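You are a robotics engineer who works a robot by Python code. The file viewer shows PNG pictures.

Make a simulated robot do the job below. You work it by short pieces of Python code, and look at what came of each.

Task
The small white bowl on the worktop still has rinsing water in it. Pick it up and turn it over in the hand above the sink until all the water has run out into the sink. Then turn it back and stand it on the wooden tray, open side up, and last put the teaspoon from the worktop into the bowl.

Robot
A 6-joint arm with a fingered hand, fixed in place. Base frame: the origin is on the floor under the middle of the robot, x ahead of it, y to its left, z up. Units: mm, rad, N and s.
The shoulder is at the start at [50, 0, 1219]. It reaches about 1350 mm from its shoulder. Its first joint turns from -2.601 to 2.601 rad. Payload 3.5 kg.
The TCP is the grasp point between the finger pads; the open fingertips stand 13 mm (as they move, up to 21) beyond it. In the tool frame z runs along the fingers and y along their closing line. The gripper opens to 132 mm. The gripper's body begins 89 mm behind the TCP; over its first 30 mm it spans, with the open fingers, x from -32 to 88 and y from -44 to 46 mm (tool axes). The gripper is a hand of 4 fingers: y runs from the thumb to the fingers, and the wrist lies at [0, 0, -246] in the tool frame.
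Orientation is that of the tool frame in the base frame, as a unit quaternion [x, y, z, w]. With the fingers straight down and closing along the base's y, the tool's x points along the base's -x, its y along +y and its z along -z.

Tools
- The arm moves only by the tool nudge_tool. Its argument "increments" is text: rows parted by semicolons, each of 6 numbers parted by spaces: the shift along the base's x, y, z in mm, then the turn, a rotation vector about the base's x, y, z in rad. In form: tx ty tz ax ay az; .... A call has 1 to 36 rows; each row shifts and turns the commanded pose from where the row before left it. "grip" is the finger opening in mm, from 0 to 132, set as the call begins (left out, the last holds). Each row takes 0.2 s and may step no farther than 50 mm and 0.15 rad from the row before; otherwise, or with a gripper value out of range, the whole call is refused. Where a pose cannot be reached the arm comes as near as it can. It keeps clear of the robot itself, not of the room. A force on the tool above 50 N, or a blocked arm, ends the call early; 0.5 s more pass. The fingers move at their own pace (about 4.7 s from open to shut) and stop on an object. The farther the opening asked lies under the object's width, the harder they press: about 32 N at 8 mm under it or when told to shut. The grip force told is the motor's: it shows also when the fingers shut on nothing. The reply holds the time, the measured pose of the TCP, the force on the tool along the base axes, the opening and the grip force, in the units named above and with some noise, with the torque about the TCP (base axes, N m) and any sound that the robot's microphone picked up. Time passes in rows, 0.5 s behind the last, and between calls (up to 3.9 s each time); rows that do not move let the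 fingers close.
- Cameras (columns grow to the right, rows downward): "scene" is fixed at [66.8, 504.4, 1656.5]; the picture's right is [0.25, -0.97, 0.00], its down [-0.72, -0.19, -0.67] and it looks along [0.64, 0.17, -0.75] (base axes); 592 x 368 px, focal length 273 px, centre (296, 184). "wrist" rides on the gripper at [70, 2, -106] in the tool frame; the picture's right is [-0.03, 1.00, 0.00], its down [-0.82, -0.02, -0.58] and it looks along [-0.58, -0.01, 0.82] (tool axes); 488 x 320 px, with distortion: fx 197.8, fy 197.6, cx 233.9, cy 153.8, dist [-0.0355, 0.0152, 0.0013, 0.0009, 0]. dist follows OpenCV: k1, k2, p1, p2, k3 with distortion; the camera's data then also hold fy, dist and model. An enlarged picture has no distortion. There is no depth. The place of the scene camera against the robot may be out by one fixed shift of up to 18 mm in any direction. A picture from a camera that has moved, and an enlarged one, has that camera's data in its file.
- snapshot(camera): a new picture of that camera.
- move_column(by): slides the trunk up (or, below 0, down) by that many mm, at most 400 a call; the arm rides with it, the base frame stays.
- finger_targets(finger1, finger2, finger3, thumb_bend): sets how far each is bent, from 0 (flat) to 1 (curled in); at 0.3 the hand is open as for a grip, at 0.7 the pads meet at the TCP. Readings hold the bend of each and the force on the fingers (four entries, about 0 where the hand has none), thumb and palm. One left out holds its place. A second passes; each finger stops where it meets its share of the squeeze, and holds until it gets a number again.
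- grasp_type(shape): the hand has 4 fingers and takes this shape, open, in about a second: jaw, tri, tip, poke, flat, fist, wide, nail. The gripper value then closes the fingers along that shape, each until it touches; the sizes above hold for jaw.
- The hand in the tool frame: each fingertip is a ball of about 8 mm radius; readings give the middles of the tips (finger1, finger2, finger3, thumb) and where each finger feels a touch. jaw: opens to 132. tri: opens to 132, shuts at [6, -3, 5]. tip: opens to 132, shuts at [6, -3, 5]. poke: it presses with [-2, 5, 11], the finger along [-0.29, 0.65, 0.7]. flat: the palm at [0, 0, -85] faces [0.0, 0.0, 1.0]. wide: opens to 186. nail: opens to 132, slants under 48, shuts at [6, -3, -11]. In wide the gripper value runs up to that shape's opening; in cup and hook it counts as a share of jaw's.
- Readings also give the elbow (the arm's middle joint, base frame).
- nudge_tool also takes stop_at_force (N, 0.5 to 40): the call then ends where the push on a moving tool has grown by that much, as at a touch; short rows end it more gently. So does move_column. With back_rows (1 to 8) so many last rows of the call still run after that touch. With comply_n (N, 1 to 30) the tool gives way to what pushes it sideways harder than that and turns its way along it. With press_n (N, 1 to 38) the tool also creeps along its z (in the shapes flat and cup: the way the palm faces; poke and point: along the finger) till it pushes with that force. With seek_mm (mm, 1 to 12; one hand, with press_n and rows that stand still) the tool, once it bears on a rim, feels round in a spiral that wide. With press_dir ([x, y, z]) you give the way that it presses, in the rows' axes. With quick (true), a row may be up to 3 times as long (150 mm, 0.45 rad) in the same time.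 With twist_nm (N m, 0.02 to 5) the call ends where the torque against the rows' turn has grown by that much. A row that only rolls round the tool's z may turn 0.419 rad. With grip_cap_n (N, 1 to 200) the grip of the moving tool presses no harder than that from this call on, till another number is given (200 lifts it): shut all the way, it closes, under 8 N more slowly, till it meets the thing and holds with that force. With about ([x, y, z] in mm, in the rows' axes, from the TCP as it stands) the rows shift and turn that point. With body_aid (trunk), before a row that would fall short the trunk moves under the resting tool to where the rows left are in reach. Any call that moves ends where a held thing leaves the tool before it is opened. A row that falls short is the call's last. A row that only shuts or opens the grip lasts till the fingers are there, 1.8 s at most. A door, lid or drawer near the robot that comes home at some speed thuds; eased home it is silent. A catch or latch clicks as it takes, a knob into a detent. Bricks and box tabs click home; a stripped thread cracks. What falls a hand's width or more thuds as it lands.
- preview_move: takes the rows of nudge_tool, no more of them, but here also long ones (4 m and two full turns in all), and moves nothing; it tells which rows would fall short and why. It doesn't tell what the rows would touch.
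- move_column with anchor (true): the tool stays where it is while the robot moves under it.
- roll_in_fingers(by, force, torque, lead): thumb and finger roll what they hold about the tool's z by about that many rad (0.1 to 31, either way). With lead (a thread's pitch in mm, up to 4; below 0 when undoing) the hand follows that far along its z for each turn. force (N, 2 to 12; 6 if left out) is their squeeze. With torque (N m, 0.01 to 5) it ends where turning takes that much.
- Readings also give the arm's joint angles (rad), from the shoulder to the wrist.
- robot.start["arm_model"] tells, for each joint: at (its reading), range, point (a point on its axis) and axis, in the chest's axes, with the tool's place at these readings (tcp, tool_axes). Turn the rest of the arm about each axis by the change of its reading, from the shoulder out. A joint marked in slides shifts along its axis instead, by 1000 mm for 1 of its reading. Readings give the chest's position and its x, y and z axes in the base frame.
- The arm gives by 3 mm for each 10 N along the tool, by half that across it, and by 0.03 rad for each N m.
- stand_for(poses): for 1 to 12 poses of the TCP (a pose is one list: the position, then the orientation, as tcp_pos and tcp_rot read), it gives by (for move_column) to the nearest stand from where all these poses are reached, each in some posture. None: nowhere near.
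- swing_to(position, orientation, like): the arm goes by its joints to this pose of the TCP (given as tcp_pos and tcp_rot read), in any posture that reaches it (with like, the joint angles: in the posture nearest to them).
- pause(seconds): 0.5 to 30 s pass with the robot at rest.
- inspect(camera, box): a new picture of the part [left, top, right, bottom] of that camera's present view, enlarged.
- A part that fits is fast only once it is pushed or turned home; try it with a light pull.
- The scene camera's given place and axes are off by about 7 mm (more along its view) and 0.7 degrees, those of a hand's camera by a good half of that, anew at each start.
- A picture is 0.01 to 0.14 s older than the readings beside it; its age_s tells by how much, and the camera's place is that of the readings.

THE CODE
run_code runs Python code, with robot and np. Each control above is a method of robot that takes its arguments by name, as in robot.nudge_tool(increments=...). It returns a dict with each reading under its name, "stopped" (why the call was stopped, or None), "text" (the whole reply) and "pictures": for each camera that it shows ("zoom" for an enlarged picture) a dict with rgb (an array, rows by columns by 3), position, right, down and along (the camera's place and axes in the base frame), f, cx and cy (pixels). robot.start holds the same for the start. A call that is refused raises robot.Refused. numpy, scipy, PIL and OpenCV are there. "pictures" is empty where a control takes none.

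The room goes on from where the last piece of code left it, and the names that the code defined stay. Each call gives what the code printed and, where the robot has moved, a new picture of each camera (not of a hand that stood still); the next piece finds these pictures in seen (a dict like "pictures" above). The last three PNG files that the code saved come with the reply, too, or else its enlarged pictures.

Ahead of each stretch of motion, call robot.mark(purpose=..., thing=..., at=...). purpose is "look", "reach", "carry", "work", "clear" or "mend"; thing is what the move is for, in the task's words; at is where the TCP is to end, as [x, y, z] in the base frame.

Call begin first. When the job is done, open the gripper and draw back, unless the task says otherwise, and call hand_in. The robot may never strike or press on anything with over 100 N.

Request:
begin()

```text
The code runs in /workdir/runs/start0.
time_s: 0.0
tcp_pos: [965.1, 4.0, 972.1]
tcp_rot: [0.0, 1.0, 0.0, 0.0]
contact_force: [-0.1, 0.2, -0.3]
wrist_torque: [0.01, 0.01, 0.03]
width: 132.2
finger_force: 0.1
shape: jaw
bend: [0.3, 0.3, 0.3, 0.3]
finger forces: [0.0, 0.1, 0.0, 0.1, 0.1, 0.0]
fingertips: [[18.2, 73.6, 5.4], [-18.6, 73.6, 5.0], [-17.8, -74.0, 4.8], [17.6, -73.9, 4.6]]
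joint angles: [-0.003, 0.0, 0.204, 0.23, 0.0, -1.571, -1.567]
elbow: [865.1, 2.1, 1218.7]
trunk travel left (down, up): [-884.0, 86.0]
chest position: [-0.2, 0.6, 1219.7]
chest axes: [[1.0, 0.0, 0.0], [0.0, 1.0, 0.0], [0.0, 0.0, 1.0]]
at 0 s; pictures: scene, wrist
```

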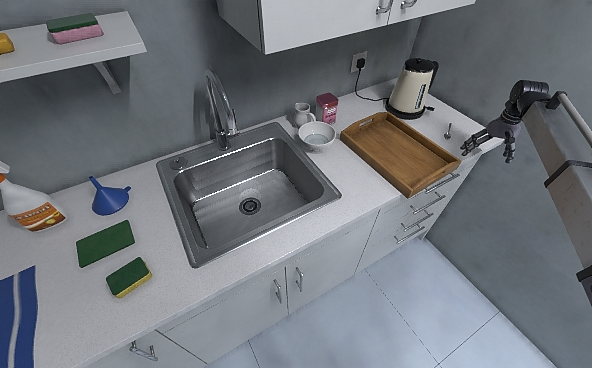

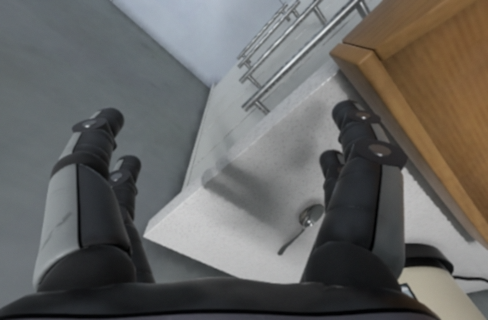

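```python
import numpy as np, json
from PIL import Image
for k,v in robot.start.items():
    if k=='pictures':
        for c,p in v.items():
            print(c,{a:(b if a!='rgb' else b.shape) for a,b in p.items()})
    else: print(k,v)
r=robot.inspect(camera='scene',box=[280,85,370,160])
z1=r['pictures']['zoom']; print({a:(b if a!='rgb' else b.shape) for a,b in z1.items()})
r=robot.inspect(camera='scene',box=[330,90,490,205]); z2=r['pictures']['zoom']
r=robot.inspect(camera='scene',box=[140,60,360,280]); z3=r['pictures']['zoom']
```

```text
stopped None
text time_s: 0.0
tcp_pos: [965.1, 4.0, 972.1]
tcp_rot: [0.0, 1.0, 0.0, 0.0]
contact_force: [-0.1, 0.2, -0.3]
wrist_torque: [0.01, 0.01, 0.03]
width: 132.2
finger_force: 0.1
shape: jaw
bend: [0.3, 0.3, 0.3, 0.3]
finger forces: [0.0, 0.1, 0.0, 0.1, 0.1, 0.0]
fingertips: [[18.2, 73.6, 5.4], [-18.6, 73.6, 5.0], [-17.8, -74.0, 4.8], [17.6, -73.9, 4.6]]
joint angles: [-0.003, 0.0, 0.204, 0.23, 0.0, -1.571, -1.567]
elbow: [865.1, 2.1, 1218.7]
trunk travel left (down, up): [-884.0, 86.0]
chest position: [-0.2, 0.6, 1219.7]
chest axes: [[1.0, 0.0, 0.0], [0.0, 1.0, 0.0], [0.0, 0.0, 1.0]]
time_s 0.0
tcp_pos [965.1, 4.0, 972.1]
tcp_rot [0.0, 1.0, 0.0, 0.0]
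contact_force [-0.1, 0.2, -0.3]
wrist_torque [0.01, 0.01, 0.03]
width 132.2
finger_force 0.1
shape jaw
bend [0.3, 0.3, 0.3, 0.3]
finger forces [0.0, 0.1, 0.0, 0.1, 0.1, 0.0]
fingertips [[18.2, 73.6, 5.4], [-18.6, 73.6, 5.0], [-17.8, -74.0, 4.8], [17.6, -73.9, 4.6]]
joint angles [-0.003, 0.0, 0.204, 0.23, 0.0, -1.571, -1.567]
elbow [865.1, 2.1, 1218.7]
trunk travel left (down, up) [-884.0, 86.0]
chest position [-0.2, 0.6, 1219.7]
chest axes [[1.0, 0.0, 0.0], [0.0, 1.0, 0.0], [0.0, 0.0, 1.0]]
scene {'position': array([  66.8,  504.4, 1656.5]), 'right': array([ 0.2528, -0.9675,  0.    ]), 'down': array([-0.7215, -0.1885, -0.6663]), 'along': array([ 0.6446,  0.1684, -0.7457]), 'f': 272.8, 'cx': 296.0, 'cy': 184.0, 'age_s': 0.063, 'rgb': (368, 592, 3)}
wrist {'position': array([ 895.7,    5.3, 1079. ]), 'right': array([0.0275, 0.9996, 0.0018]), 'down': array([ 0.8152, -0.0235,  0.5788]), 'along': array([ 0.5786, -0.0145, -0.8154]), 'f': 197.8, 'cx': 233.9, 'cy': 153.8, 'fy': 197.6, 'dist': array([-0.0355,  0.0152,  0.0013,  0.0009,  0.    ]), 'model': 'radial', 'age_s': 0.033, 'rgb': (320, 488, 3)}
arm_model {'at': [-0.00436, 0.0, 0.20438, 0.23091, 0.0, -1.5708, -1.56643], 'range': [[-2.56563, 2.56563], [0.0, 0.0], [0.0, 0.31416], [0.0, 0.31416], [-2.86234, 2.86234], [-2.00713, 2.00713], [-3.00197, 3.00197]], 'point': [[50.0, 0.0, -110.0], [50.0, 0.0, 0.0], [614.3, 2.5, 0.0], [865.3, 3.5, 0.0], [865.3, 3.5, 0.0], [965.3, 4.0, 0.0], [965.3, 4.0, -65.0]], 'axis': [[0.0, 0.0, -1.0], [0.0, 0.0, 0.0], [1.0, 0.0043, 0.0], [1.0, 0.0043, 0.0], [1.0, 0.0043, 0.0], [0.0043, -1.0, 0.0], [0.0, 0.0, -1.0]], 'slides': [False, False, True, True, False, False, False], 'tcp': [965.3, 4.0, -246.3], 'tool_axes': [[-1.0, 0.0, 0.0], [0.0, 1.0, 0.0], [0.0, 0.0, -1.0]]}
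{'position': array([  66.8,  504.4, 1656.5]), 'right': array([ 0.2528, -0.9675,  0.    ]), 'down': array([-0.7215, -0.1885, -0.6663]), 'along': array([ 0.6446,  0.1684, -0.7457]), 'f': 1338.7, 'cx': 153.7, 'cy': 485.8, 'age_s': 0.063, 'rgb': (368, 592, 3)}
at 0 s; pictures: 002_zoom.png, 003_zoom.png, 004_zoom.png
```

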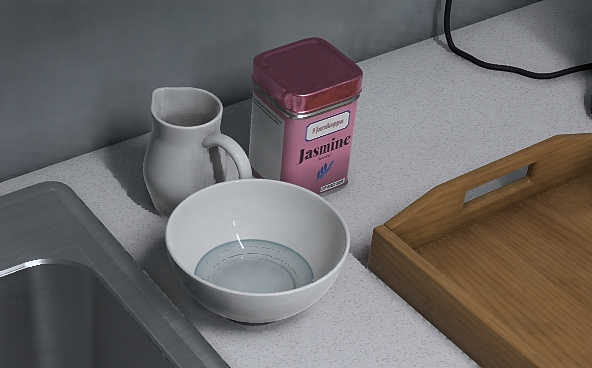

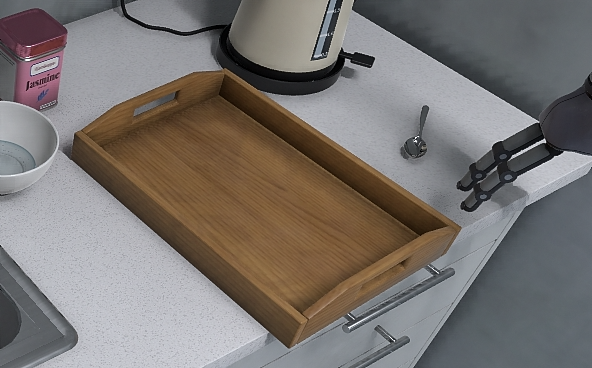

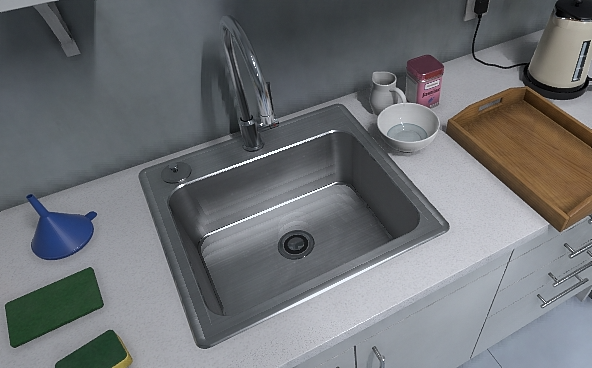

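```python
import cv2
def ray(p,u,v):
    if 'dist' in p and p.get('dist') is not None:
        K=np.array([[p['f'],0,p['cx']],[0,p.get('fy',p['f']),p['cy']],[0,0,1]])
        x,y=cv2.undistortPoints(np.array([[[u,v]]],float),K,np.array(p['dist']))[0,0]
    else:
        x=(u-p['cx'])/p['f']; y=(v-p['cy'])/p['f']
    d=np.array(p['along'])+x*np.array(p['right'])+y*np.array(p['down'])
    return np.array(p['position'],float),d/np.linalg.norm(d)
def onz(p,u,v,z):
    o,d=ray(p,u,v); return o+d*(z-o[2])/d[2]
def proj(p,P):
    P=np.atleast_2d(P)-np.array(p['position'])
    c=np.stack([P@p['right'],P@p['down'],P@p['along']],1)
    if 'dist' in p and p.get('dist') is not None:
        K=np.array([[p['f'],0,p['cx']],[0,p.get('fy',p['f']),p['cy']],[0,0,1]])
        return cv2.projectPoints(c,np.zeros(3),np.zeros(3),K,np.array(p['dist']))[0][:,0]
    return np.stack([c[:,0]/c[:,2]*p['f']+p['cx'],c[:,1]/c[:,2]*p['f']+p['cy']],1)
def tri(*rs):
    A=np.zeros((3,3));b=np.zeros(3)
    for o,d in rs:
        M=np.eye(3)-np.outer(d,d);A+=M;b+=M@o
    P=np.linalg.solve(A,b)
    return P,[float(np.linalg.norm(np.cross(P-o,d))) for o,d in rs]
def save(p,name,s=2):
    im=Image.fromarray(p['rgb'] if isinstance(p,dict) else p); im.resize((im.width*s,im.height*s),Image.LANCZOS).save(name)
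def zoom(cam,box):
    return robot.inspect(camera=cam,box=box)['pictures']['zoom']
S0=robot.start['pictures']['scene'];W0=robot.start['pictures']['wrist']
zs=zoom('scene',[420,105,520,167]); save(zs,'a.png')
zw=zoom('wrist',[230,170,370,270]); save(zw,'b.png')
save(W0,'c.png',3)
```

```text
at 0 s; pictures: a.png, b.png, c.png
```

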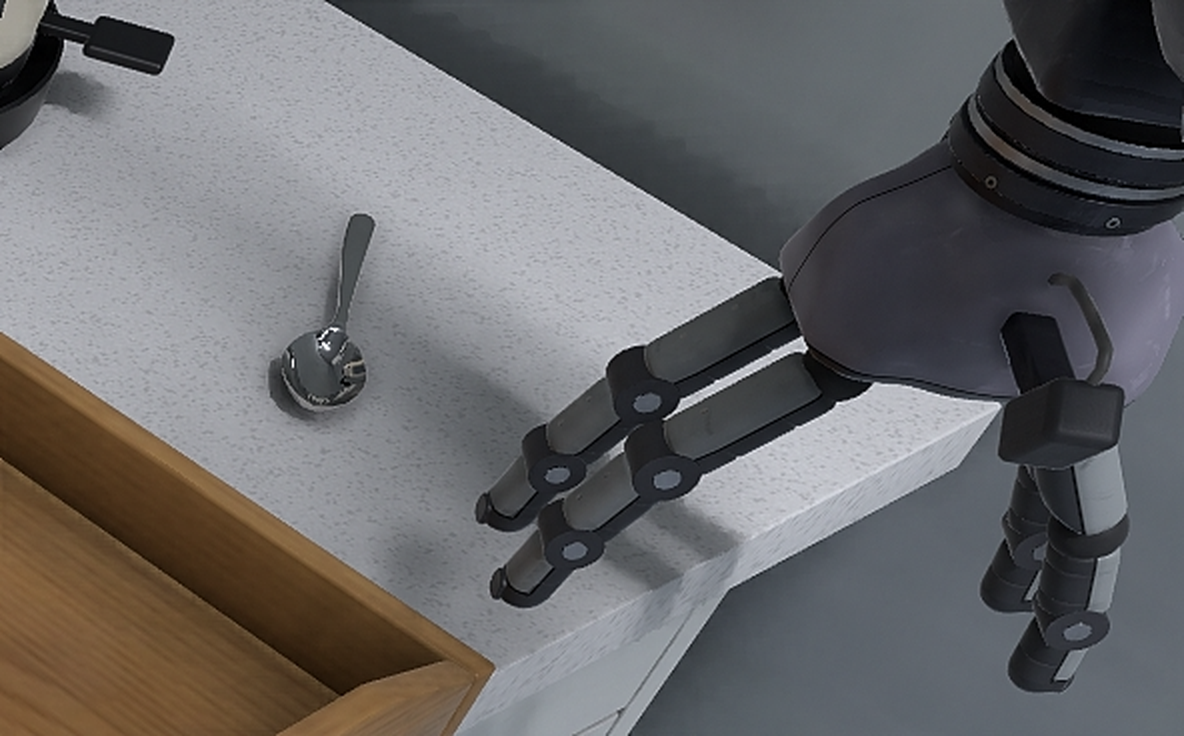

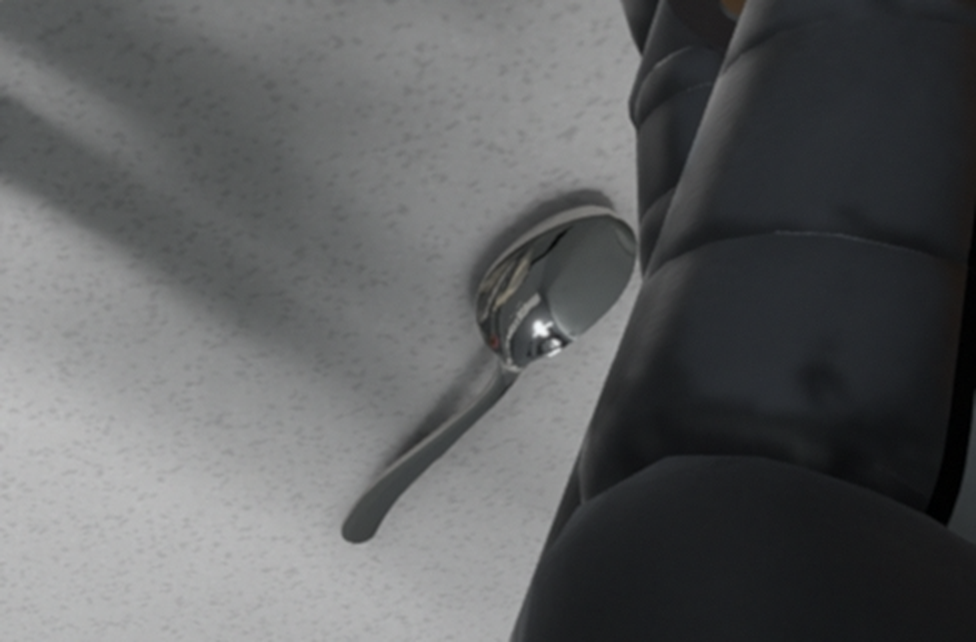

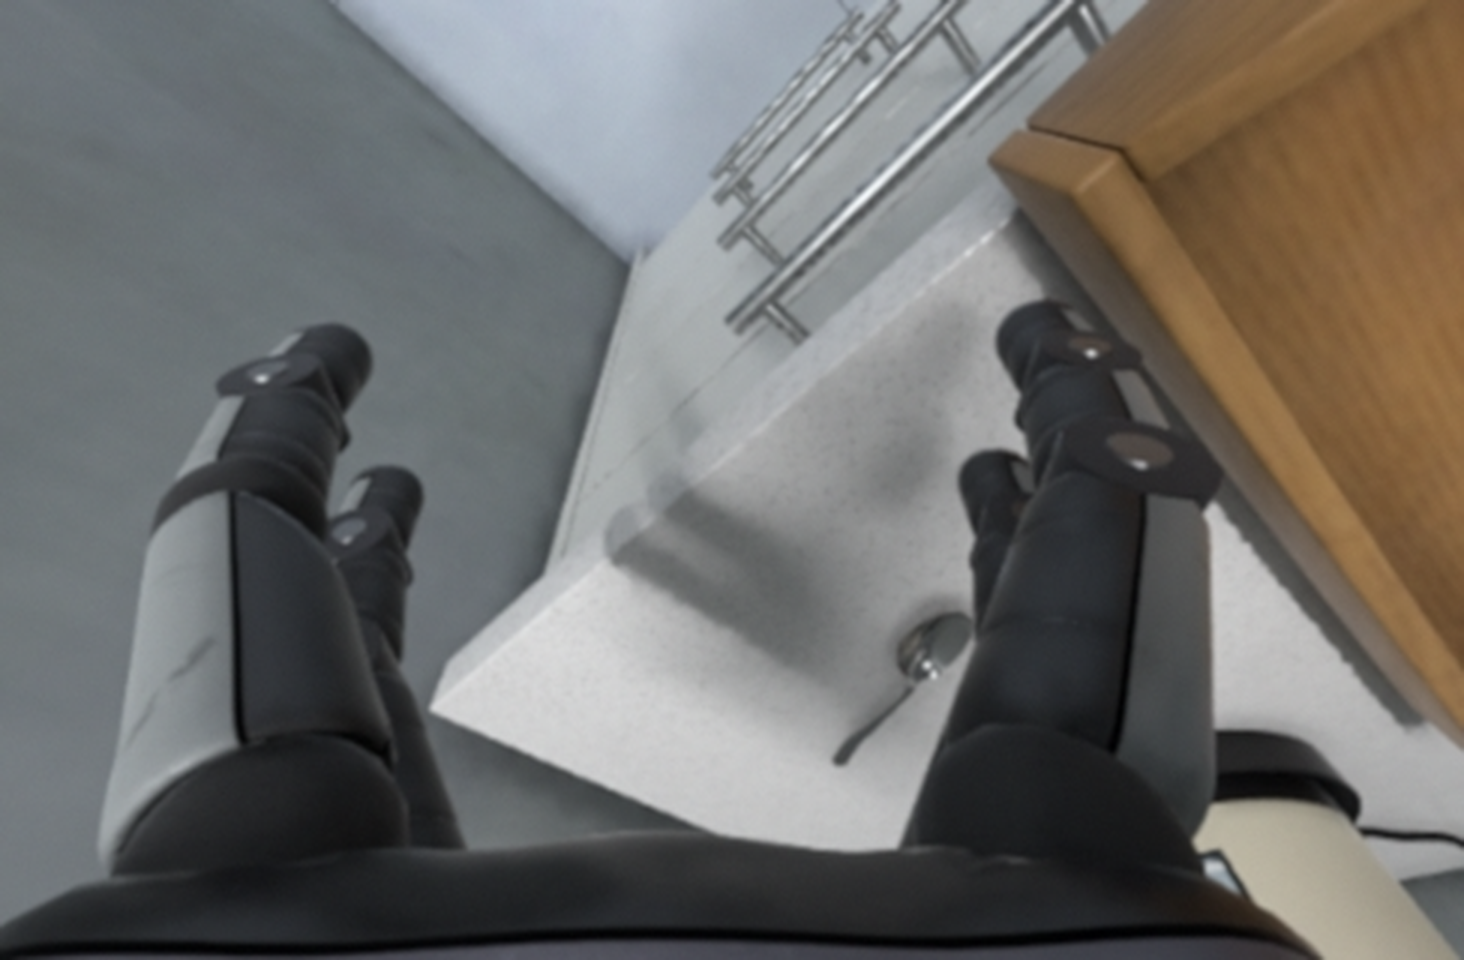

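```python
np.set_printoptions(precision=1,suppress=True)
print('handle end',tri(ray(zs,363/2,216/2),ray(zw,354/2,538/2)))
print('neck',tri(ray(zs,334/2,326/2),ray(zw,511/2,368/2)))
print('counter corner',tri(ray(zs,1002/2,402/2),ray(W0,431/3,709/3)))
print('tray corner',tri(ray(zs,494/2,668/2),ray(W0,990/3,160/3)))
# fingertips
tcp=np.array([965.1,4,972.1])
for t in robot.start['fingertips']:
    P=tcp+np.array([-t[0],t[1],-t[2]])
    print(P,proj(zs,P)*2,proj(W0,P)*3)
```

```text
handle end (array([1262. ,   78.6,  897. ]), [6.331157357344881, 6.331157357344709])
neck (array([1163.3,  103.6,  910.1]), [7.715643256666305, 7.715643256666216])
counter corner (array([1781.7, -465.7,  520. ]), [2.9575607901297305, 2.9575607901297425])
tray corner (array([929.4,  80.2, 945.4]), [19.09351193548636, 19.093511935486234])
[946.9  77.6 966.7] [[564.4 632.8]] [[1060.6  340. ]]
[983.7  77.6 967.1] [[547.4 555.8]] [[1012.7  483.6]]
[982.9 -70.  967.3] [[1055.5  636.8]] [[400.6 495.4]]
[947.5 -69.9 967.5] [[1084.7  713.1]] [[346.9 363.2]]
at 0 s; pictures: none, as the robot has not moved
```

```python
zh=zoom('scene',[450,125,525,172]); save(zh,'a.png')
zb=zoom('scene',[280,95,360,160]); save(zb,'b.png')
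zt=zoom('scene',[380,145,480,207]); save(zt,'c.png')
for z in (zh,zb,zt): print(z['f'],z['cx'],z['cy'],z['rgb'].shape)
```

```text
2136.2 -1203.4 462.0 (368, 592, 3)
1544.6 160.1 503.9 (368, 592, 3)
1615.1 -497.3 231.4 (368, 592, 3)
at 0 s; pictures: a.png, b.png, c.png
```

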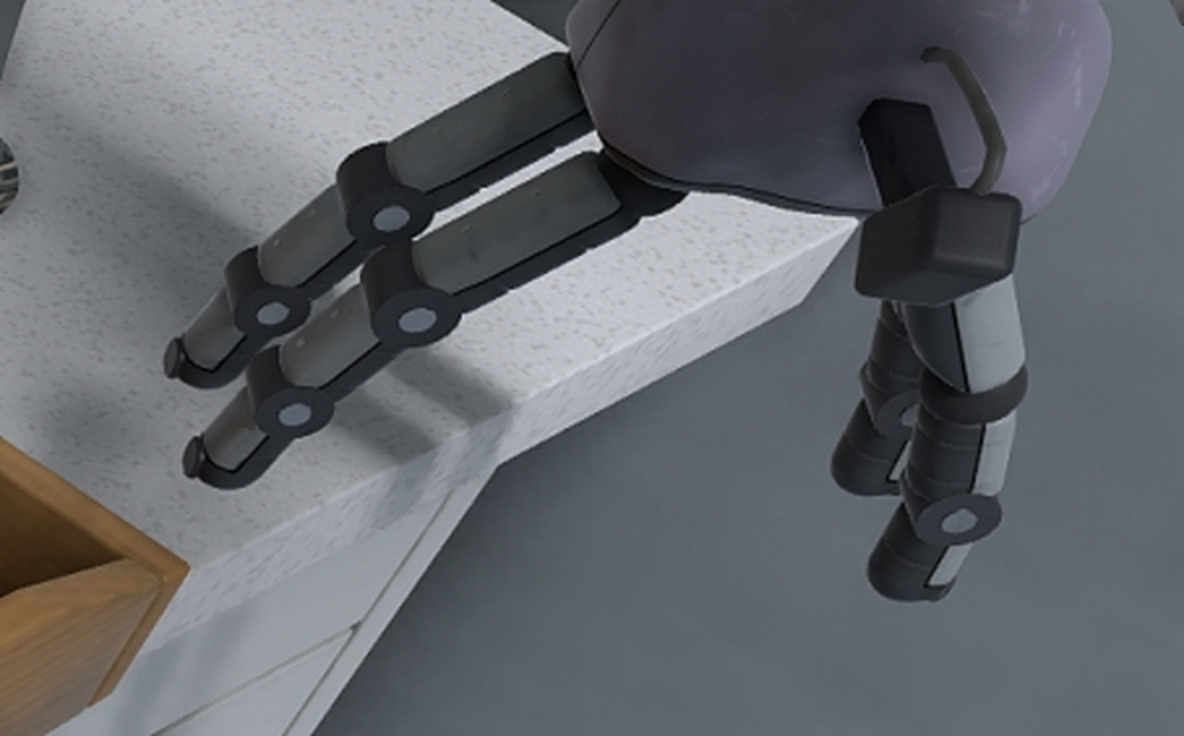

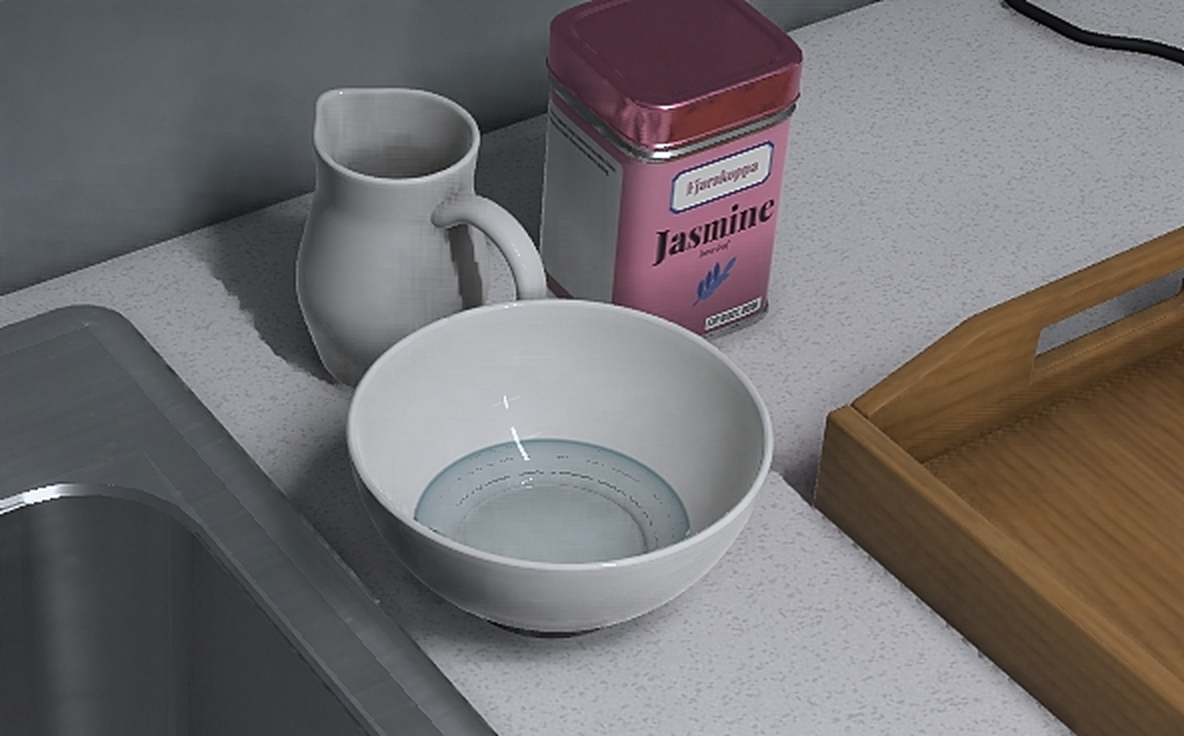

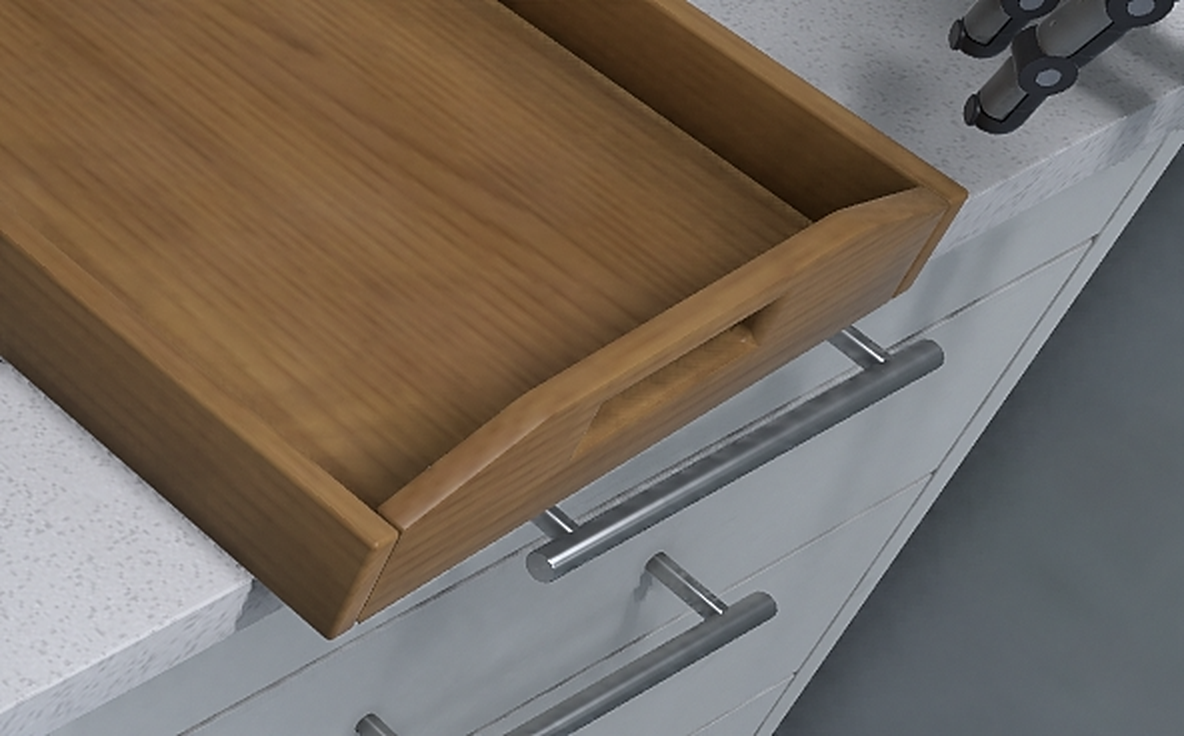

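```python
from scipy.optimize import least_squares
from scipy.spatial.transform import Rotation as Rot
def corrS(p,x):
    q=dict(p);R=Rot.from_rotvec(x[3:6]).as_matrix()
    q['position']=np.array(p['position'])+x[:3]
    for k in('right','down','along'): q[k]=R@np.array(p[k])
    return q
def corrW(p,x):
    q=dict(p);C=np.stack([p['right'],p['down'],p['along']],1)
    q['position']=np.array(p['position'])+C@x[:3]
    C2=C@Rot.from_rotvec(x[3:6]).as_matrix()
    q['right'],q['down'],q['along']=C2.T
    return q
tips0=[tcp+np.array([-t[0],t[1],-t[2]]) for t in robot.start['fingertips']]
tipS=np.array([[226,455],[207,356],[866,462],[905,567]])/2
tipW=np.array([[1035,340],[991,482],[390,497],[333,361]])/3
pairs={'hend':((zs,363/2,216/2),(zw,354/2,538/2)),'neck':((zs,334/2,326/2),(zw,511/2,368/2)),
'cc':((zh,858/2,221/2),(W0,431/3,709/3)),'tc':((zh,190/2,570/2),(W0,1076/3,194/3)),'tcb':((zh,112/2,694/2),(W0,990/3,160/3)),
'h1':((zt,936/2,352/2),(W0,733/3,325/3)),'h2':((zt,768/2,604/2),(W0,723/3,241/3))}
names=list(pairs)
P0=np.array([[1262,78,900],[1163,103,910],[1150,-100,900],[950,100,945],[950,100,900],[950,100,800],[950,100,650]],float)
def res(x):
    s,w=x[:6],x[6:12];P=x[12:].reshape(-1,3);r=[]
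    r+=list(s[:3]/11)+list(s[3:]/0.008)+list(w[:3]/3)+list(w[3:]/0.005)
    r+=list(((proj(corrS(zh,s),np.array(tips0))-tipS)/3).ravel())
    r+=list(((proj(corrW(W0,w),np.array(tips0))-tipW)/2).ravel())
    for n,p in zip(names,P):
        a,b=pairs[n]
        r+=list((proj(corrS(a[0],s),p)[0]-a[1:])/2)
        r+=list((proj(corrW(b[0],w),p)[0]-b[1:])/(1.0*b[0]['f']/198))
    r.append((P[0,2]-2-P[2,2])/2)
    r.append((P[4,2]-P[2,2])/1)
    return np.array(r)
sol=least_squares(res,np.r_[np.zeros(12),P0.ravel()],x_scale=np.r_[[10]*3,[.01]*3,[3]*3,[.005]*3,[10]*P0.size])
xs,xw=sol.x[:6],sol.x[6:12]
print(xs[:3],xs[3:]*1000,xw[:3],xw[3:]*1000,sol.cost)
for n,p in zip(names,sol.x[12:].reshape(-1,3)): print(n,p)
print(res(sol.x))
cov=np.linalg.inv(sol.jac.T@sol.jac);print(np.sqrt(np.diag(cov)))
```

```text
[-7.1 -7.8 -0.1] [-5.3  8.5 -1.3] [ 3.3 -0.1 -2. ] [-1.6  1.3  0.9] 4.241403402812093
hend [1220.1   75.3  913.7]
neck [1133.2   97.8  922.7]
cc [1163.6 -135.6  911.5]
tc [920.7  83.7 953.6]
tcb [920.7  83.3 911.5]
h1 [1007.    21.5  809.4]
h2 [1006.3   21.9  664.6]
[-0.6 -0.7 -0.  -0.7  1.1 -0.2  1.1 -0.  -0.7 -0.3  0.3  0.2  0.1  0.6
 -0.2  0.3  0.7  0.4  0.3 -0.4  0.5  0.2  0.5  0.1  0.1 -0.4  0.5  0.6
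 -0.1  0.2 -0.1  0.2 -0.   0.2 -0.   0.2 -0.3 -0.2 -0.5 -0.1 -0.2 -0.5
 -0.2 -0.3 -0.1 -0.3 -0.1 -0.2 -0.1 -0.1 -0.1 -0.1  0.1  0.1  0.2  0.1
  0.1 -0. ]
[6.9 5.6 7.  0.  0.  0.  1.  0.8 1.1 0.  0.  0.  4.3 1.6 2.2 3.4 1.3 2.4
 3.7 2.2 1.8 1.  0.9 1.3 1.1 0.9 1.6 2.5 1.4 3.4 3.1 1.9 4.8]
at 0 s; pictures: none, as the robot has not moved
```

```python
H=911.5
Zb=corrS(zb,xs);Z1=corrS(z1,xs);Z2=corrS(z2,xs);Z3=corrS(z3,xs);Sc=corrS(S0,xs)
rim=np.array([[347,430],[365,372],[420,326],[480,305],[555,298],[630,306],[700,335],[752,382],[774,442],[757,492],[700,542],[610,570],[520,568],[440,543],[380,496]])/2
def circ(P):
    A=np.c_[2*P[:,0],2*P[:,1],np.ones(len(P))];s=np.linalg.lstsq(A,(P[:,:2]**2).sum(1),rcond=None)[0]
    r=np.sqrt(s[2]+s[0]**2+s[1]**2);return s[:2],r,np.std(np.linalg.norm(P[:,:2]-s[:2],axis=1))
for h in (50,60,70,80):
    print(h,circ(np.array([onz(Zb,*q,H+h) for q in rim])))
foot=np.array([[490,622],[515,633],[550,638],[580,635],[600,629]])/2
print('foot',[onz(Zb,*q,H) for q in foot],circ(np.array([onz(Zb,*q,H) for q in foot])))
wat=np.array([[414,515],[435,477],[480,449],[545,438],[610,448],[660,475],[690,520]])/2
for h in (15,20,25,30): print('water',h,circ(np.array([onz(Zb,*q,H+h) for q in wat])))
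print('tray',[onz(Z2,*q,H+42) for q in [(74,133),(225,68),(461,227),(303,323)]])
print('sink outer',[onz(Z3,*q,H) for q in [(137,170),(341,102),(452,228),(200,351)]])
print('sink inner',[onz(Z3,*q,H) for q in [(163,193),(345,126),(427,222),(215,322)]])
print('tap',onz(Z3,253,146,H))
print('wall',onz(Zb,0,296/2,H),onz(Zb,880/2,0,H))
print('front',onz(Sc,100,358,H),onz(Sc,395,197,H))
# top view
X,Y=np.meshgrid(np.arange(1700,300,-1.5),np.arange(1400,-250,-1.5),indexing='ij')
P=np.stack([X,Y,np.full_like(X,H)],-1).reshape(-1,3)
big=zoom('scene',[130,30,520,280]);Bg=corrS(big,xs)
uv=proj(Bg,P).reshape(X.shape+(2,)).astype(np.float32)
top=cv2.remap(big['rgb'],uv[...,0],uv[...,1],cv2.INTER_LINEAR)
for x in range(400,1700,100):
    cv2.line(top,(0,int((1700-x)/1.5)),(top.shape[1],int((1700-x)/1.5)),(255,255,0),1);cv2.putText(top,str(x),(0,int((1700-x)/1.5)),0,.4,(255,0,0))
for y in range(-200,1400,100):
    cv2.line(top,(int((1400-y)/1.5),0),(int((1400-y)/1.5),top.shape[0]),(255,255,0),1);cv2.putText(top,str(y),(int((1400-y)/1.5),10),0,.4,(255,0,0))
save(top,'a.png',1);save(big,'b.png');save(S0,'c.png')
```

```text
50 (array([938.8, 634.1]), np.float64(77.08168956157047), np.float64(0.8942111626129837))
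60 (array([926.2, 632.1]), np.float64(75.97239045540248), np.float64(0.8813423782225772))
70 (array([913.5, 630.1]), np.float64(74.86309134922911), np.float64(0.8684735938321305))
80 (array([900.9, 628.2]), np.float64(73.75379224305289), np.float64(0.8556048094417505))
foot [array([886.4, 645.9, 911.5]), array([882.9, 636. , 911.5]), array([883.5, 623.3, 911.5]), array([887.8, 613.2, 911.5]), array([892.8, 606.9, 911.5])] (array([915.5, 630.8]), np.float64(32.86147765104509), np.float64(0.07900170921734985))
water 15 (array([926.8, 632.3]), np.float64(50.47509382656566), np.float64(0.10989473340899943))
water 20 (array([920.9, 631.4]), np.float64(50.12931167056523), np.float64(0.10914189403872042))
water 25 (array([914.9, 630.4]), np.float64(49.78352951457266), np.float64(0.10838905466847028))
water 30 (array([909. , 629.5]), np.float64(49.43774735857281), np.float64(0.10763621529815878))
tray [array([981.4, 543.8, 953.5]), array([1180.2,  360.7,  953.5]), array([922.5,  84.1, 953.5]), array([725.5, 264.5, 953.5])]
sink outer [array([ 664.5, 1220.1,  911.5]), array([1039. ,  838.4,  911.5]), array([678.6, 484.4, 911.5]), array([303.4, 861.1, 911.5])]
sink inner [array([ 614.5, 1121.6,  911.5]), array([943.2, 798. , 911.5]), array([681.4, 537.8, 911.5]), array([358.7, 861.9, 911.5])]
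tap [811.4 994.  911.5]
wall [1027.2  878.6  911.5] [1338.9  566.7  911.5]
front [ 55.7 964.  911.5] [721.4 309.3 911.5]
at 0 s; pictures: a.png, b.png, c.png
```

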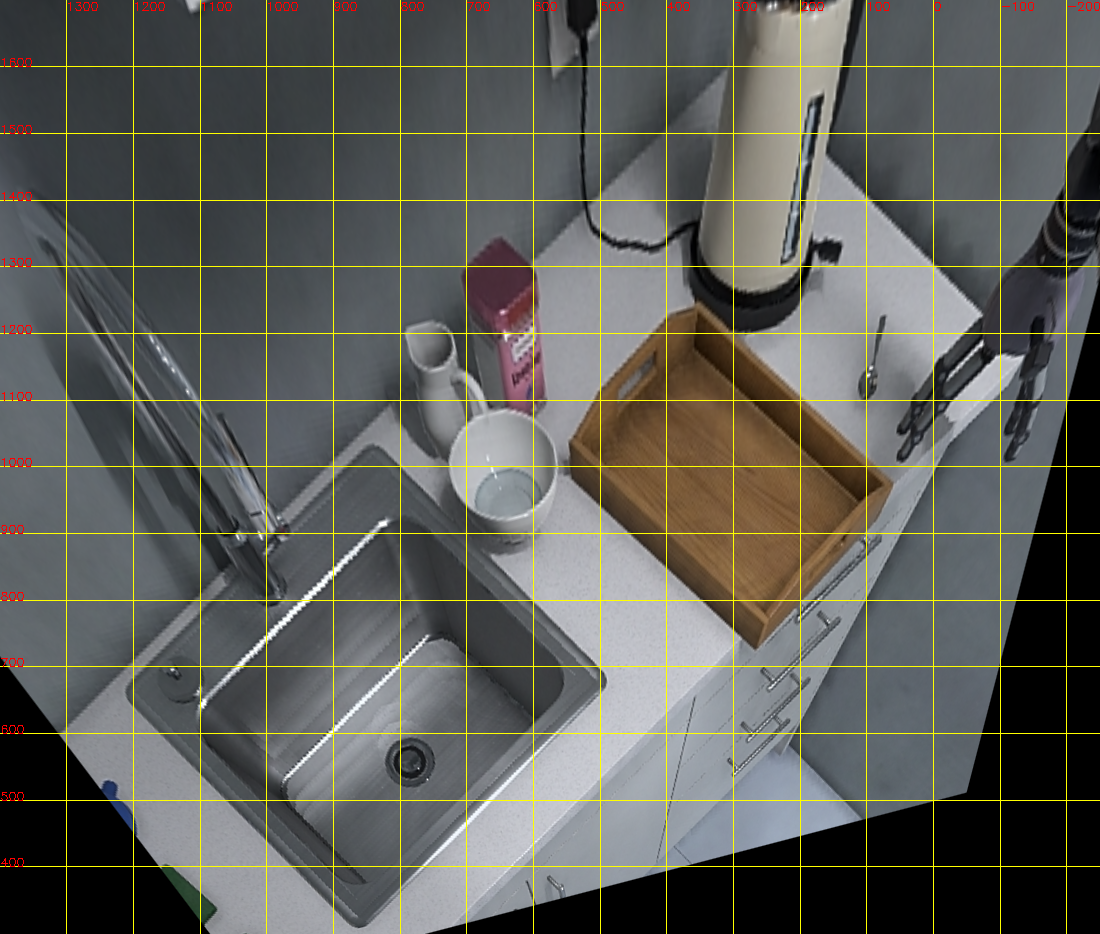

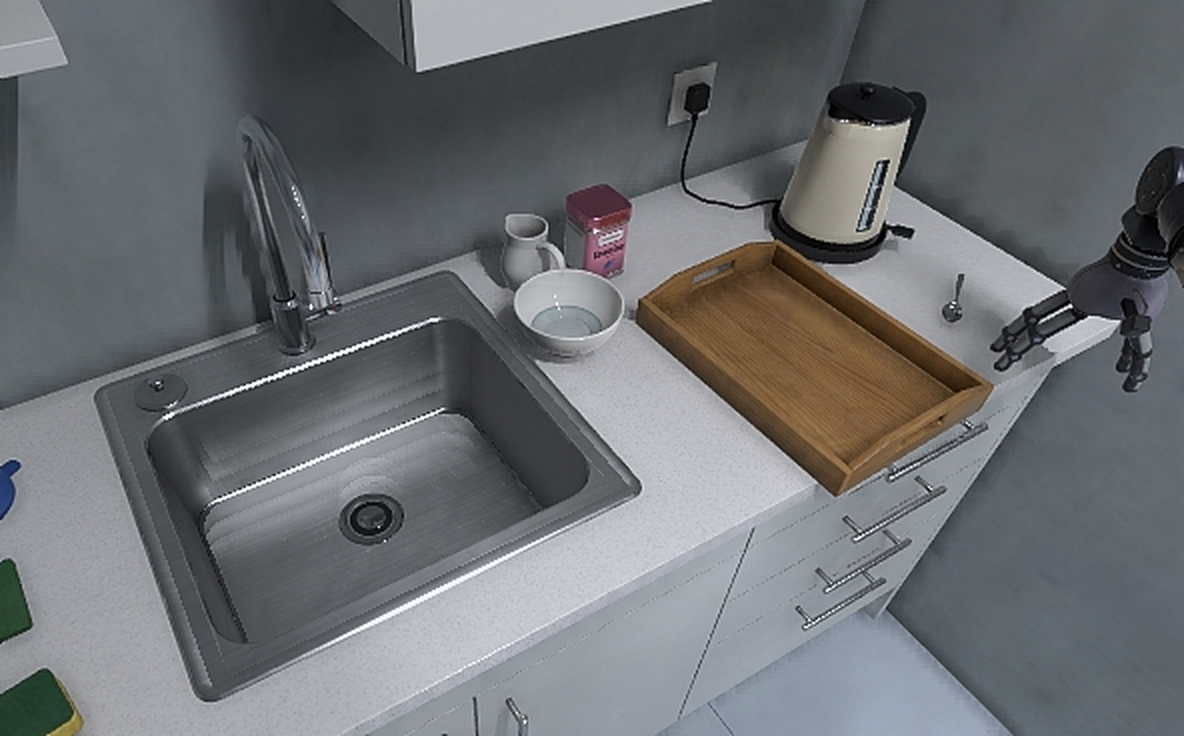

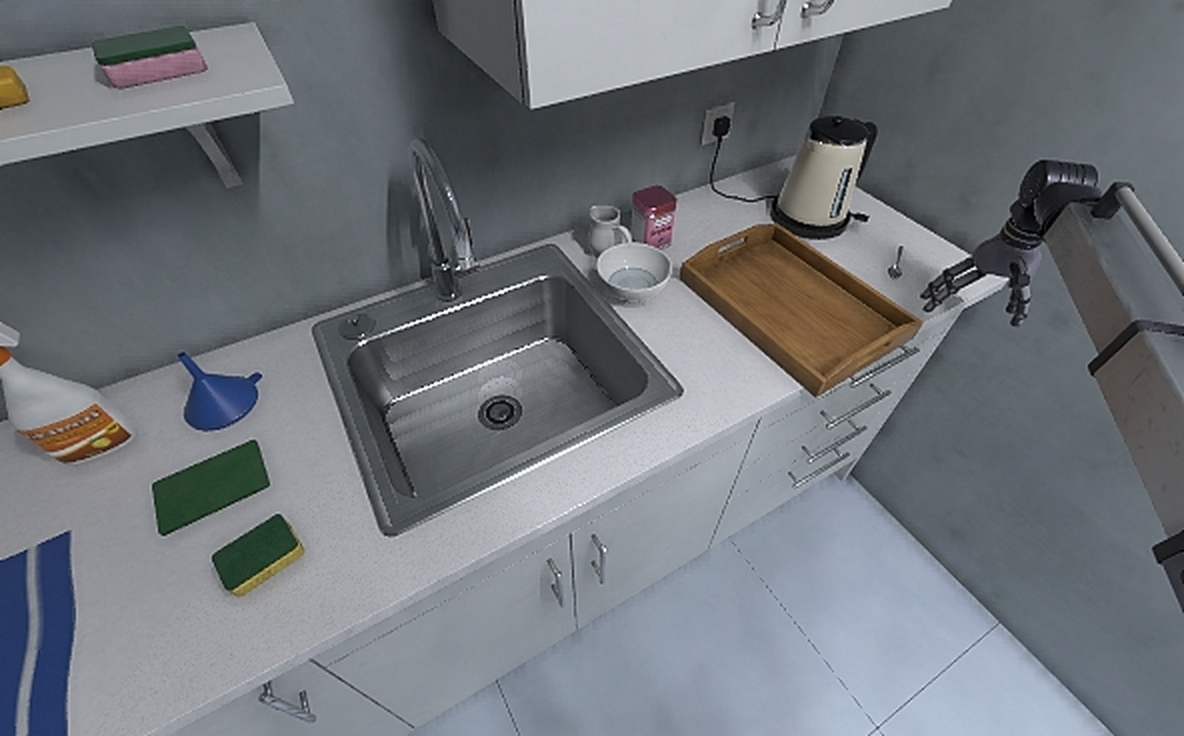

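```python
s2=np.sqrt(.5)
def uvz(P): P=np.asarray(P);return np.array([(P[0]+P[1])*s2,(P[1]-P[0])*s2,P[2]])
def xyz(u,v,z): return np.array([(u-v)*s2,(u+v)*s2,z])
def onplane(p,a,b,n,c):
    o,d=ray(p,a,b);n=np.array(n);return o+d*(c-o@n)/(d@n)
nu=[s2,s2,0];nv=[-s2,s2,0]
cb=onplane(Sc,220,15,nu,1347);print('cab back',uvz(cb),'front',uvz(onz(Sc,265,54,cb[2])),uvz(onz(Sc,474,4,cb[2])))
for q in [(229,18),(250,45),(262,85),(268,122)]: print('tap',uvz(onplane(Z3,*q,nv,129)))
print('drain',uvz(onplane(Z3,296,244,nv,128)))
ztap=zoom('scene',[180,62,270,160]);save(ztap,'a.png')
zarm=zoom('scene',[440,70,592,230]);save(zarm,'b.png')
for inc in ['0 0 20 0 0 0','0 0 50 0 0 0','0 0 80 0 0 0','0 0 -50 0 0 0','-200 0 -100 0 0 0','-200 0 -200 0 0 0']:
    print(inc,robot.preview_move(increments=inc)['text'])
```

```text
cab back [1347.    25.1 1360.5] front [1023.9   26.4 1360.5] [1017.6 -769.2 1360.5]
tap [1203.3  129.  1266.6]
tap [1098.2  129.  1265.5]
tap [1075.5  129.  1201.8]
tap [1087.8  129.  1113.4]
drain [1071.9  128.   746.1]
0 0 20 0 0 0 would fall short: row 1 (row 1: the arm can't take that pose from this posture; short by 20.0 mm and 0.0 rad; no clear posture reaches the last pose from here; with body_aid the robot looks for a place from which the rows are in reach)
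fingertips at the last pose, as now bent (base frame): [[947.0, 78.0, 988.0], [983.0, 78.0, 988.0], [983.0, -70.0, 988.0], [947.0, -70.0, 988.0]]
0 0 50 0 0 0 would fall short: row 1 (row 1: the arm can't take that pose from this posture; short by 51.0 mm and 0.0 rad; the last pose is in reach with the trunk moved by 50.0 mm; with body_aid the robot looks for a place from which the rows are in reach)
fingertips at the last pose, as now bent (base frame): [[947.0, 78.0, 1018.0], [983.0, 78.0, 1018.0], [983.0, -70.0, 1018.0], [947.0, -70.0, 1018.0]]
0 0 80 0 0 0 would fall short: row 1 (row 1: the arm can't take that pose from this posture; short by 81.0 mm and 0.0 rad; no clear posture reaches the last pose from here; with body_aid the robot looks for a place from which the rows are in reach)
fingertips at the last pose, as now bent (base frame): [[947.0, 78.0, 1048.0], [983.0, 78.0, 1048.0], [983.0, -70.0, 1048.0], [947.0, -70.0, 1048.0]]
0 0 -50 0 0 0 would fall short: row 1 (row 1: the arm can't take that pose from this posture; short by 49.0 mm and 0.0 rad; the last pose is in reach with the trunk moved by -50.0 mm; with body_aid the robot looks for a place from which the rows are in reach)
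fingertips at the last pose, as now bent (base frame): [[947.0, 78.0, 918.0], [983.0, 78.0, 918.0], [983.0, -70.0, 918.0], [947.0, -70.0, 918.0]]
-200 0 -100 0 0 0 would fall short: row 1 (row 1: the arm can't take that pose from this posture; short by 221.0 mm and 0.0 rad; the last pose is in reach with the trunk moved by -100.0 mm; with body_aid the robot looks for a place from which the rows are in reach)
fingertips at the last pose, as now bent (base frame): [[747.0, 78.0, 868.0], [783.0, 78.0, 868.0], [783.0, -70.0, 868.0], [747.0, -70.0, 868.0]]
-200 0 -200 0 0 0 would fall short: row 1 (row 1: the arm can't take that pose from this posture; short by 282.0 mm and 0.0 rad; the last pose is in reach with the trunk moved by -200.0 mm; with body_aid the robot looks for a place from which the rows are in reach)
fingertips at the last pose, as now bent (base frame): [[747.0, 78.0, 768.0], [783.0, 78.0, 768.0], [783.0, -70.0, 768.0], [747.0, -70.0, 768.0]]
at 0 s; pictures: scene, wrist, a.png, b.png
```

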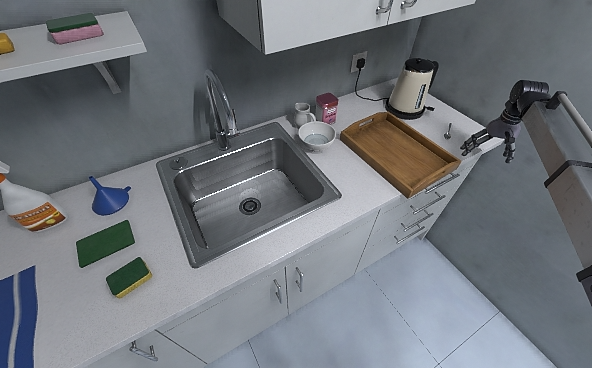

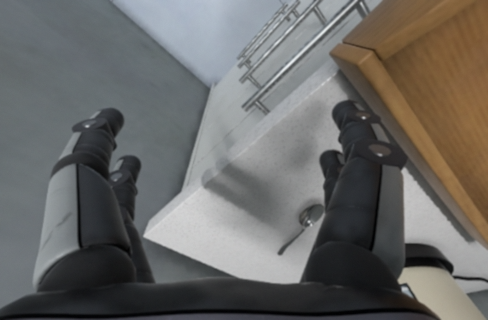

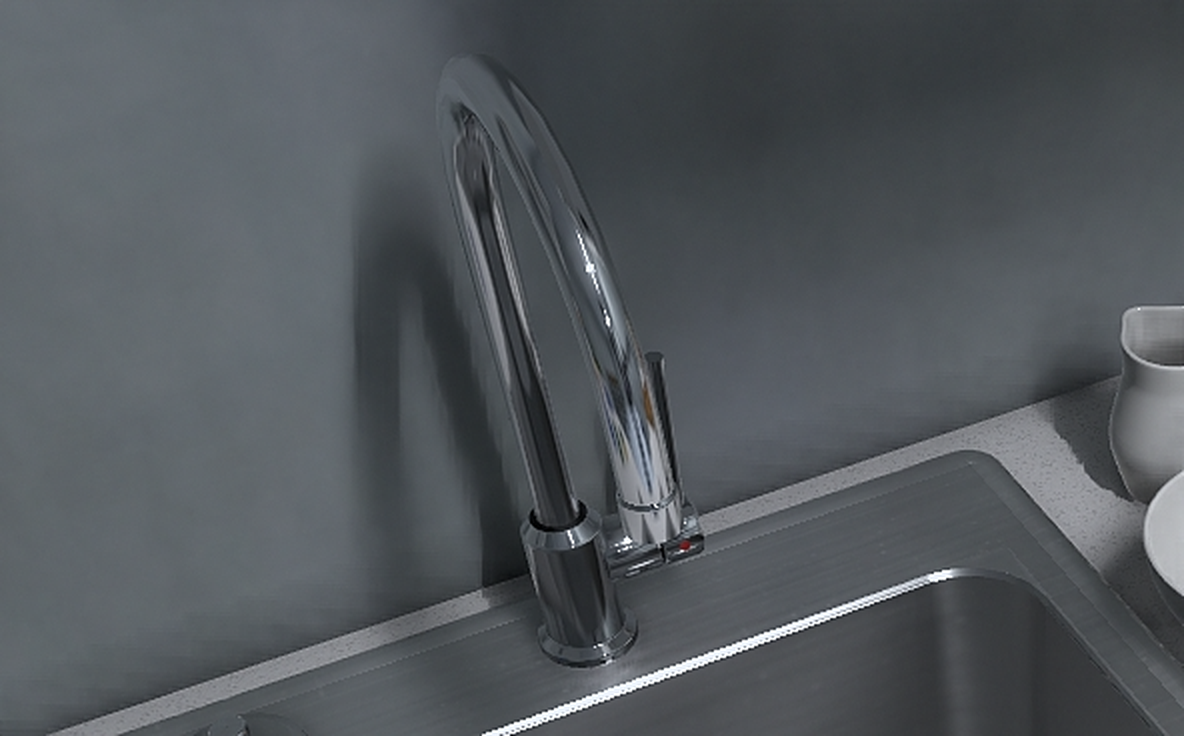

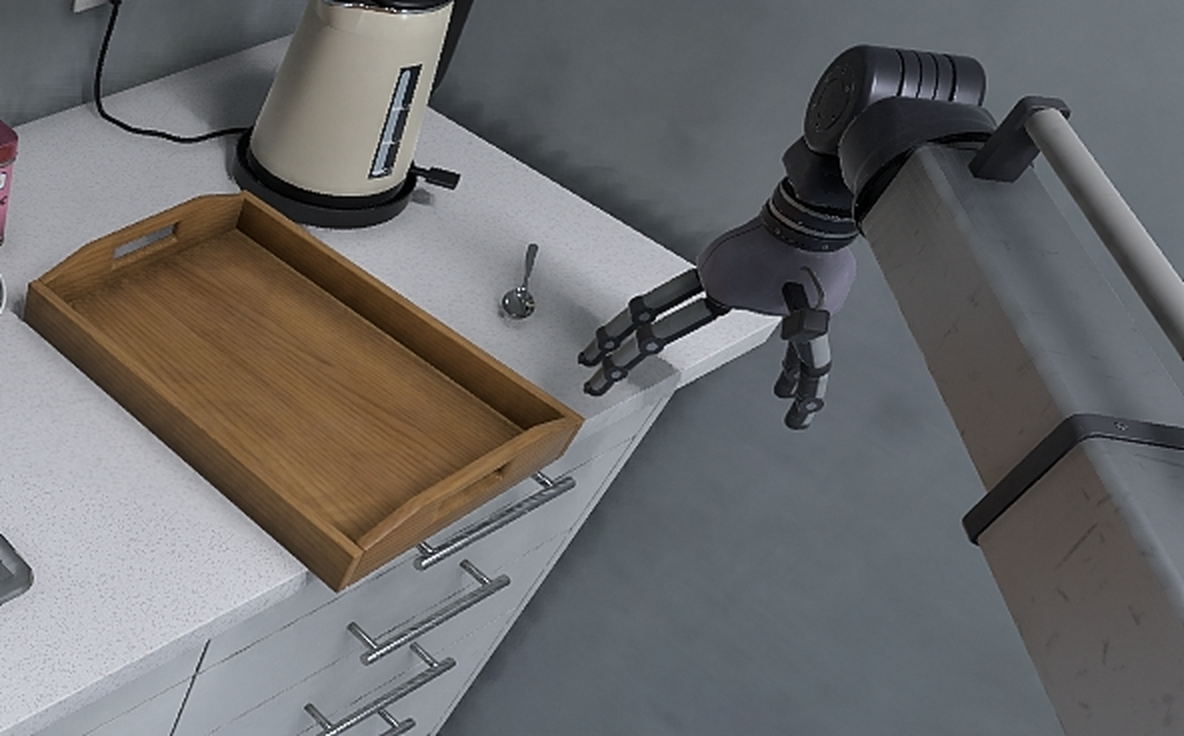

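```python
zb2=zoom('scene',[294,116,342,156]);save(zb2,'a.png')
Zb2=corrS(zb2,xs)
BC=np.array([915.3,630.5]);BH=68.5
im=cv2.resize(zb2['rgb'],None,fx=2,fy=2,interpolation=cv2.INTER_CUBIC)
th=np.linspace(0,2*np.pi,120)
def ring(c,r,z): return np.c_[c[0]+r*np.cos(th),c[1]+r*np.sin(th),np.full_like(th,z)]
# envelope of silhouette rays
sil=np.array([[352,480],[368,522],[400,566],[450,605],[490,622],[768,478],[745,530],[700,578],[650,612],[600,629]])/2
for h in range(5,70,5):
    d=[np.linalg.norm(onz(Zb,*q,H+h)[:2]-BC) for q in sil]
    print(h,round(min(d[:5]),1),round(min(d[5:]),1))
    for p in proj(Zb2,ring(BC,min(d),H+h)): cv2.circle(im,(int(p[0]*2),int(p[1]*2)),1,(255,0,0),-1)
save(im,'b.png',1)
R0=np.diag([-1.,1,-1]);L=246.3
def fk(q,Zc):
    az,r,roll,tilt,spin=q
    R=(Rot.from_euler('z',az)*Rot.from_euler('x',roll)*Rot.from_euler('y',-tilt)*Rot.from_euler('z',-(spin+np.pi/2))).as_matrix()@R0
    W=np.array([50+r*np.cos(az),r*np.sin(az),Zc])
    return W+L*R[:,2],R
def qof(j): return np.array([-j[0],480+1000*(j[2]+j[3]),j[4],j[5]+np.pi/2,j[6]])
qc=qof(robot.start['arm_model']['at']);Zc=1219.0
print(qc,fk(qc,Zc))
def rows(qs,q0):
    out=[];p0,Ra=fk(q0,0)
    for q in qs:
        p,Rb=fk(q,0);out.append(np.r_[p-p0,Rot.from_matrix(Rb@Ra.T).as_rotvec()]);p0,Ra=p,Rb
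    return np.array(out)
def txt(a): return '; '.join(' '.join(['%.3f'%v for v in r[:3]]+['%.5f'%v for v in r[3:]]) for r in a)
def sm(t,a=0,b=1):
    t=np.clip((t-a)/(b-a),0,1);return t*t*(3-2*t)
def show(r): print('\n'.join(l for l in r['text'].split('\n') if not l.startswith(('chest axes','elbow'))));print('stopped',r['stopped'])
```

```text
5 37.4 37.2
10 42.2 42.0
15 47.2 47.0
20 52.4 52.2
25 57.6 56.6
30 62.3 60.6
35 65.3 63.3
40 68.7 66.5
45 70.5 69.9
50 72.6 71.4
55 73.4 73.4
60 74.8 73.8
65 76.6 74.4
[  0.  915.3   0.   -0.   -1.6] (array([965.3,   4. , 972.7]), array([[-1.,  0., -0.],
       [ 0.,  1., -0.],
       [ 0., -0., -1.]]))
at 0 s; pictures: a.png, b.png
```

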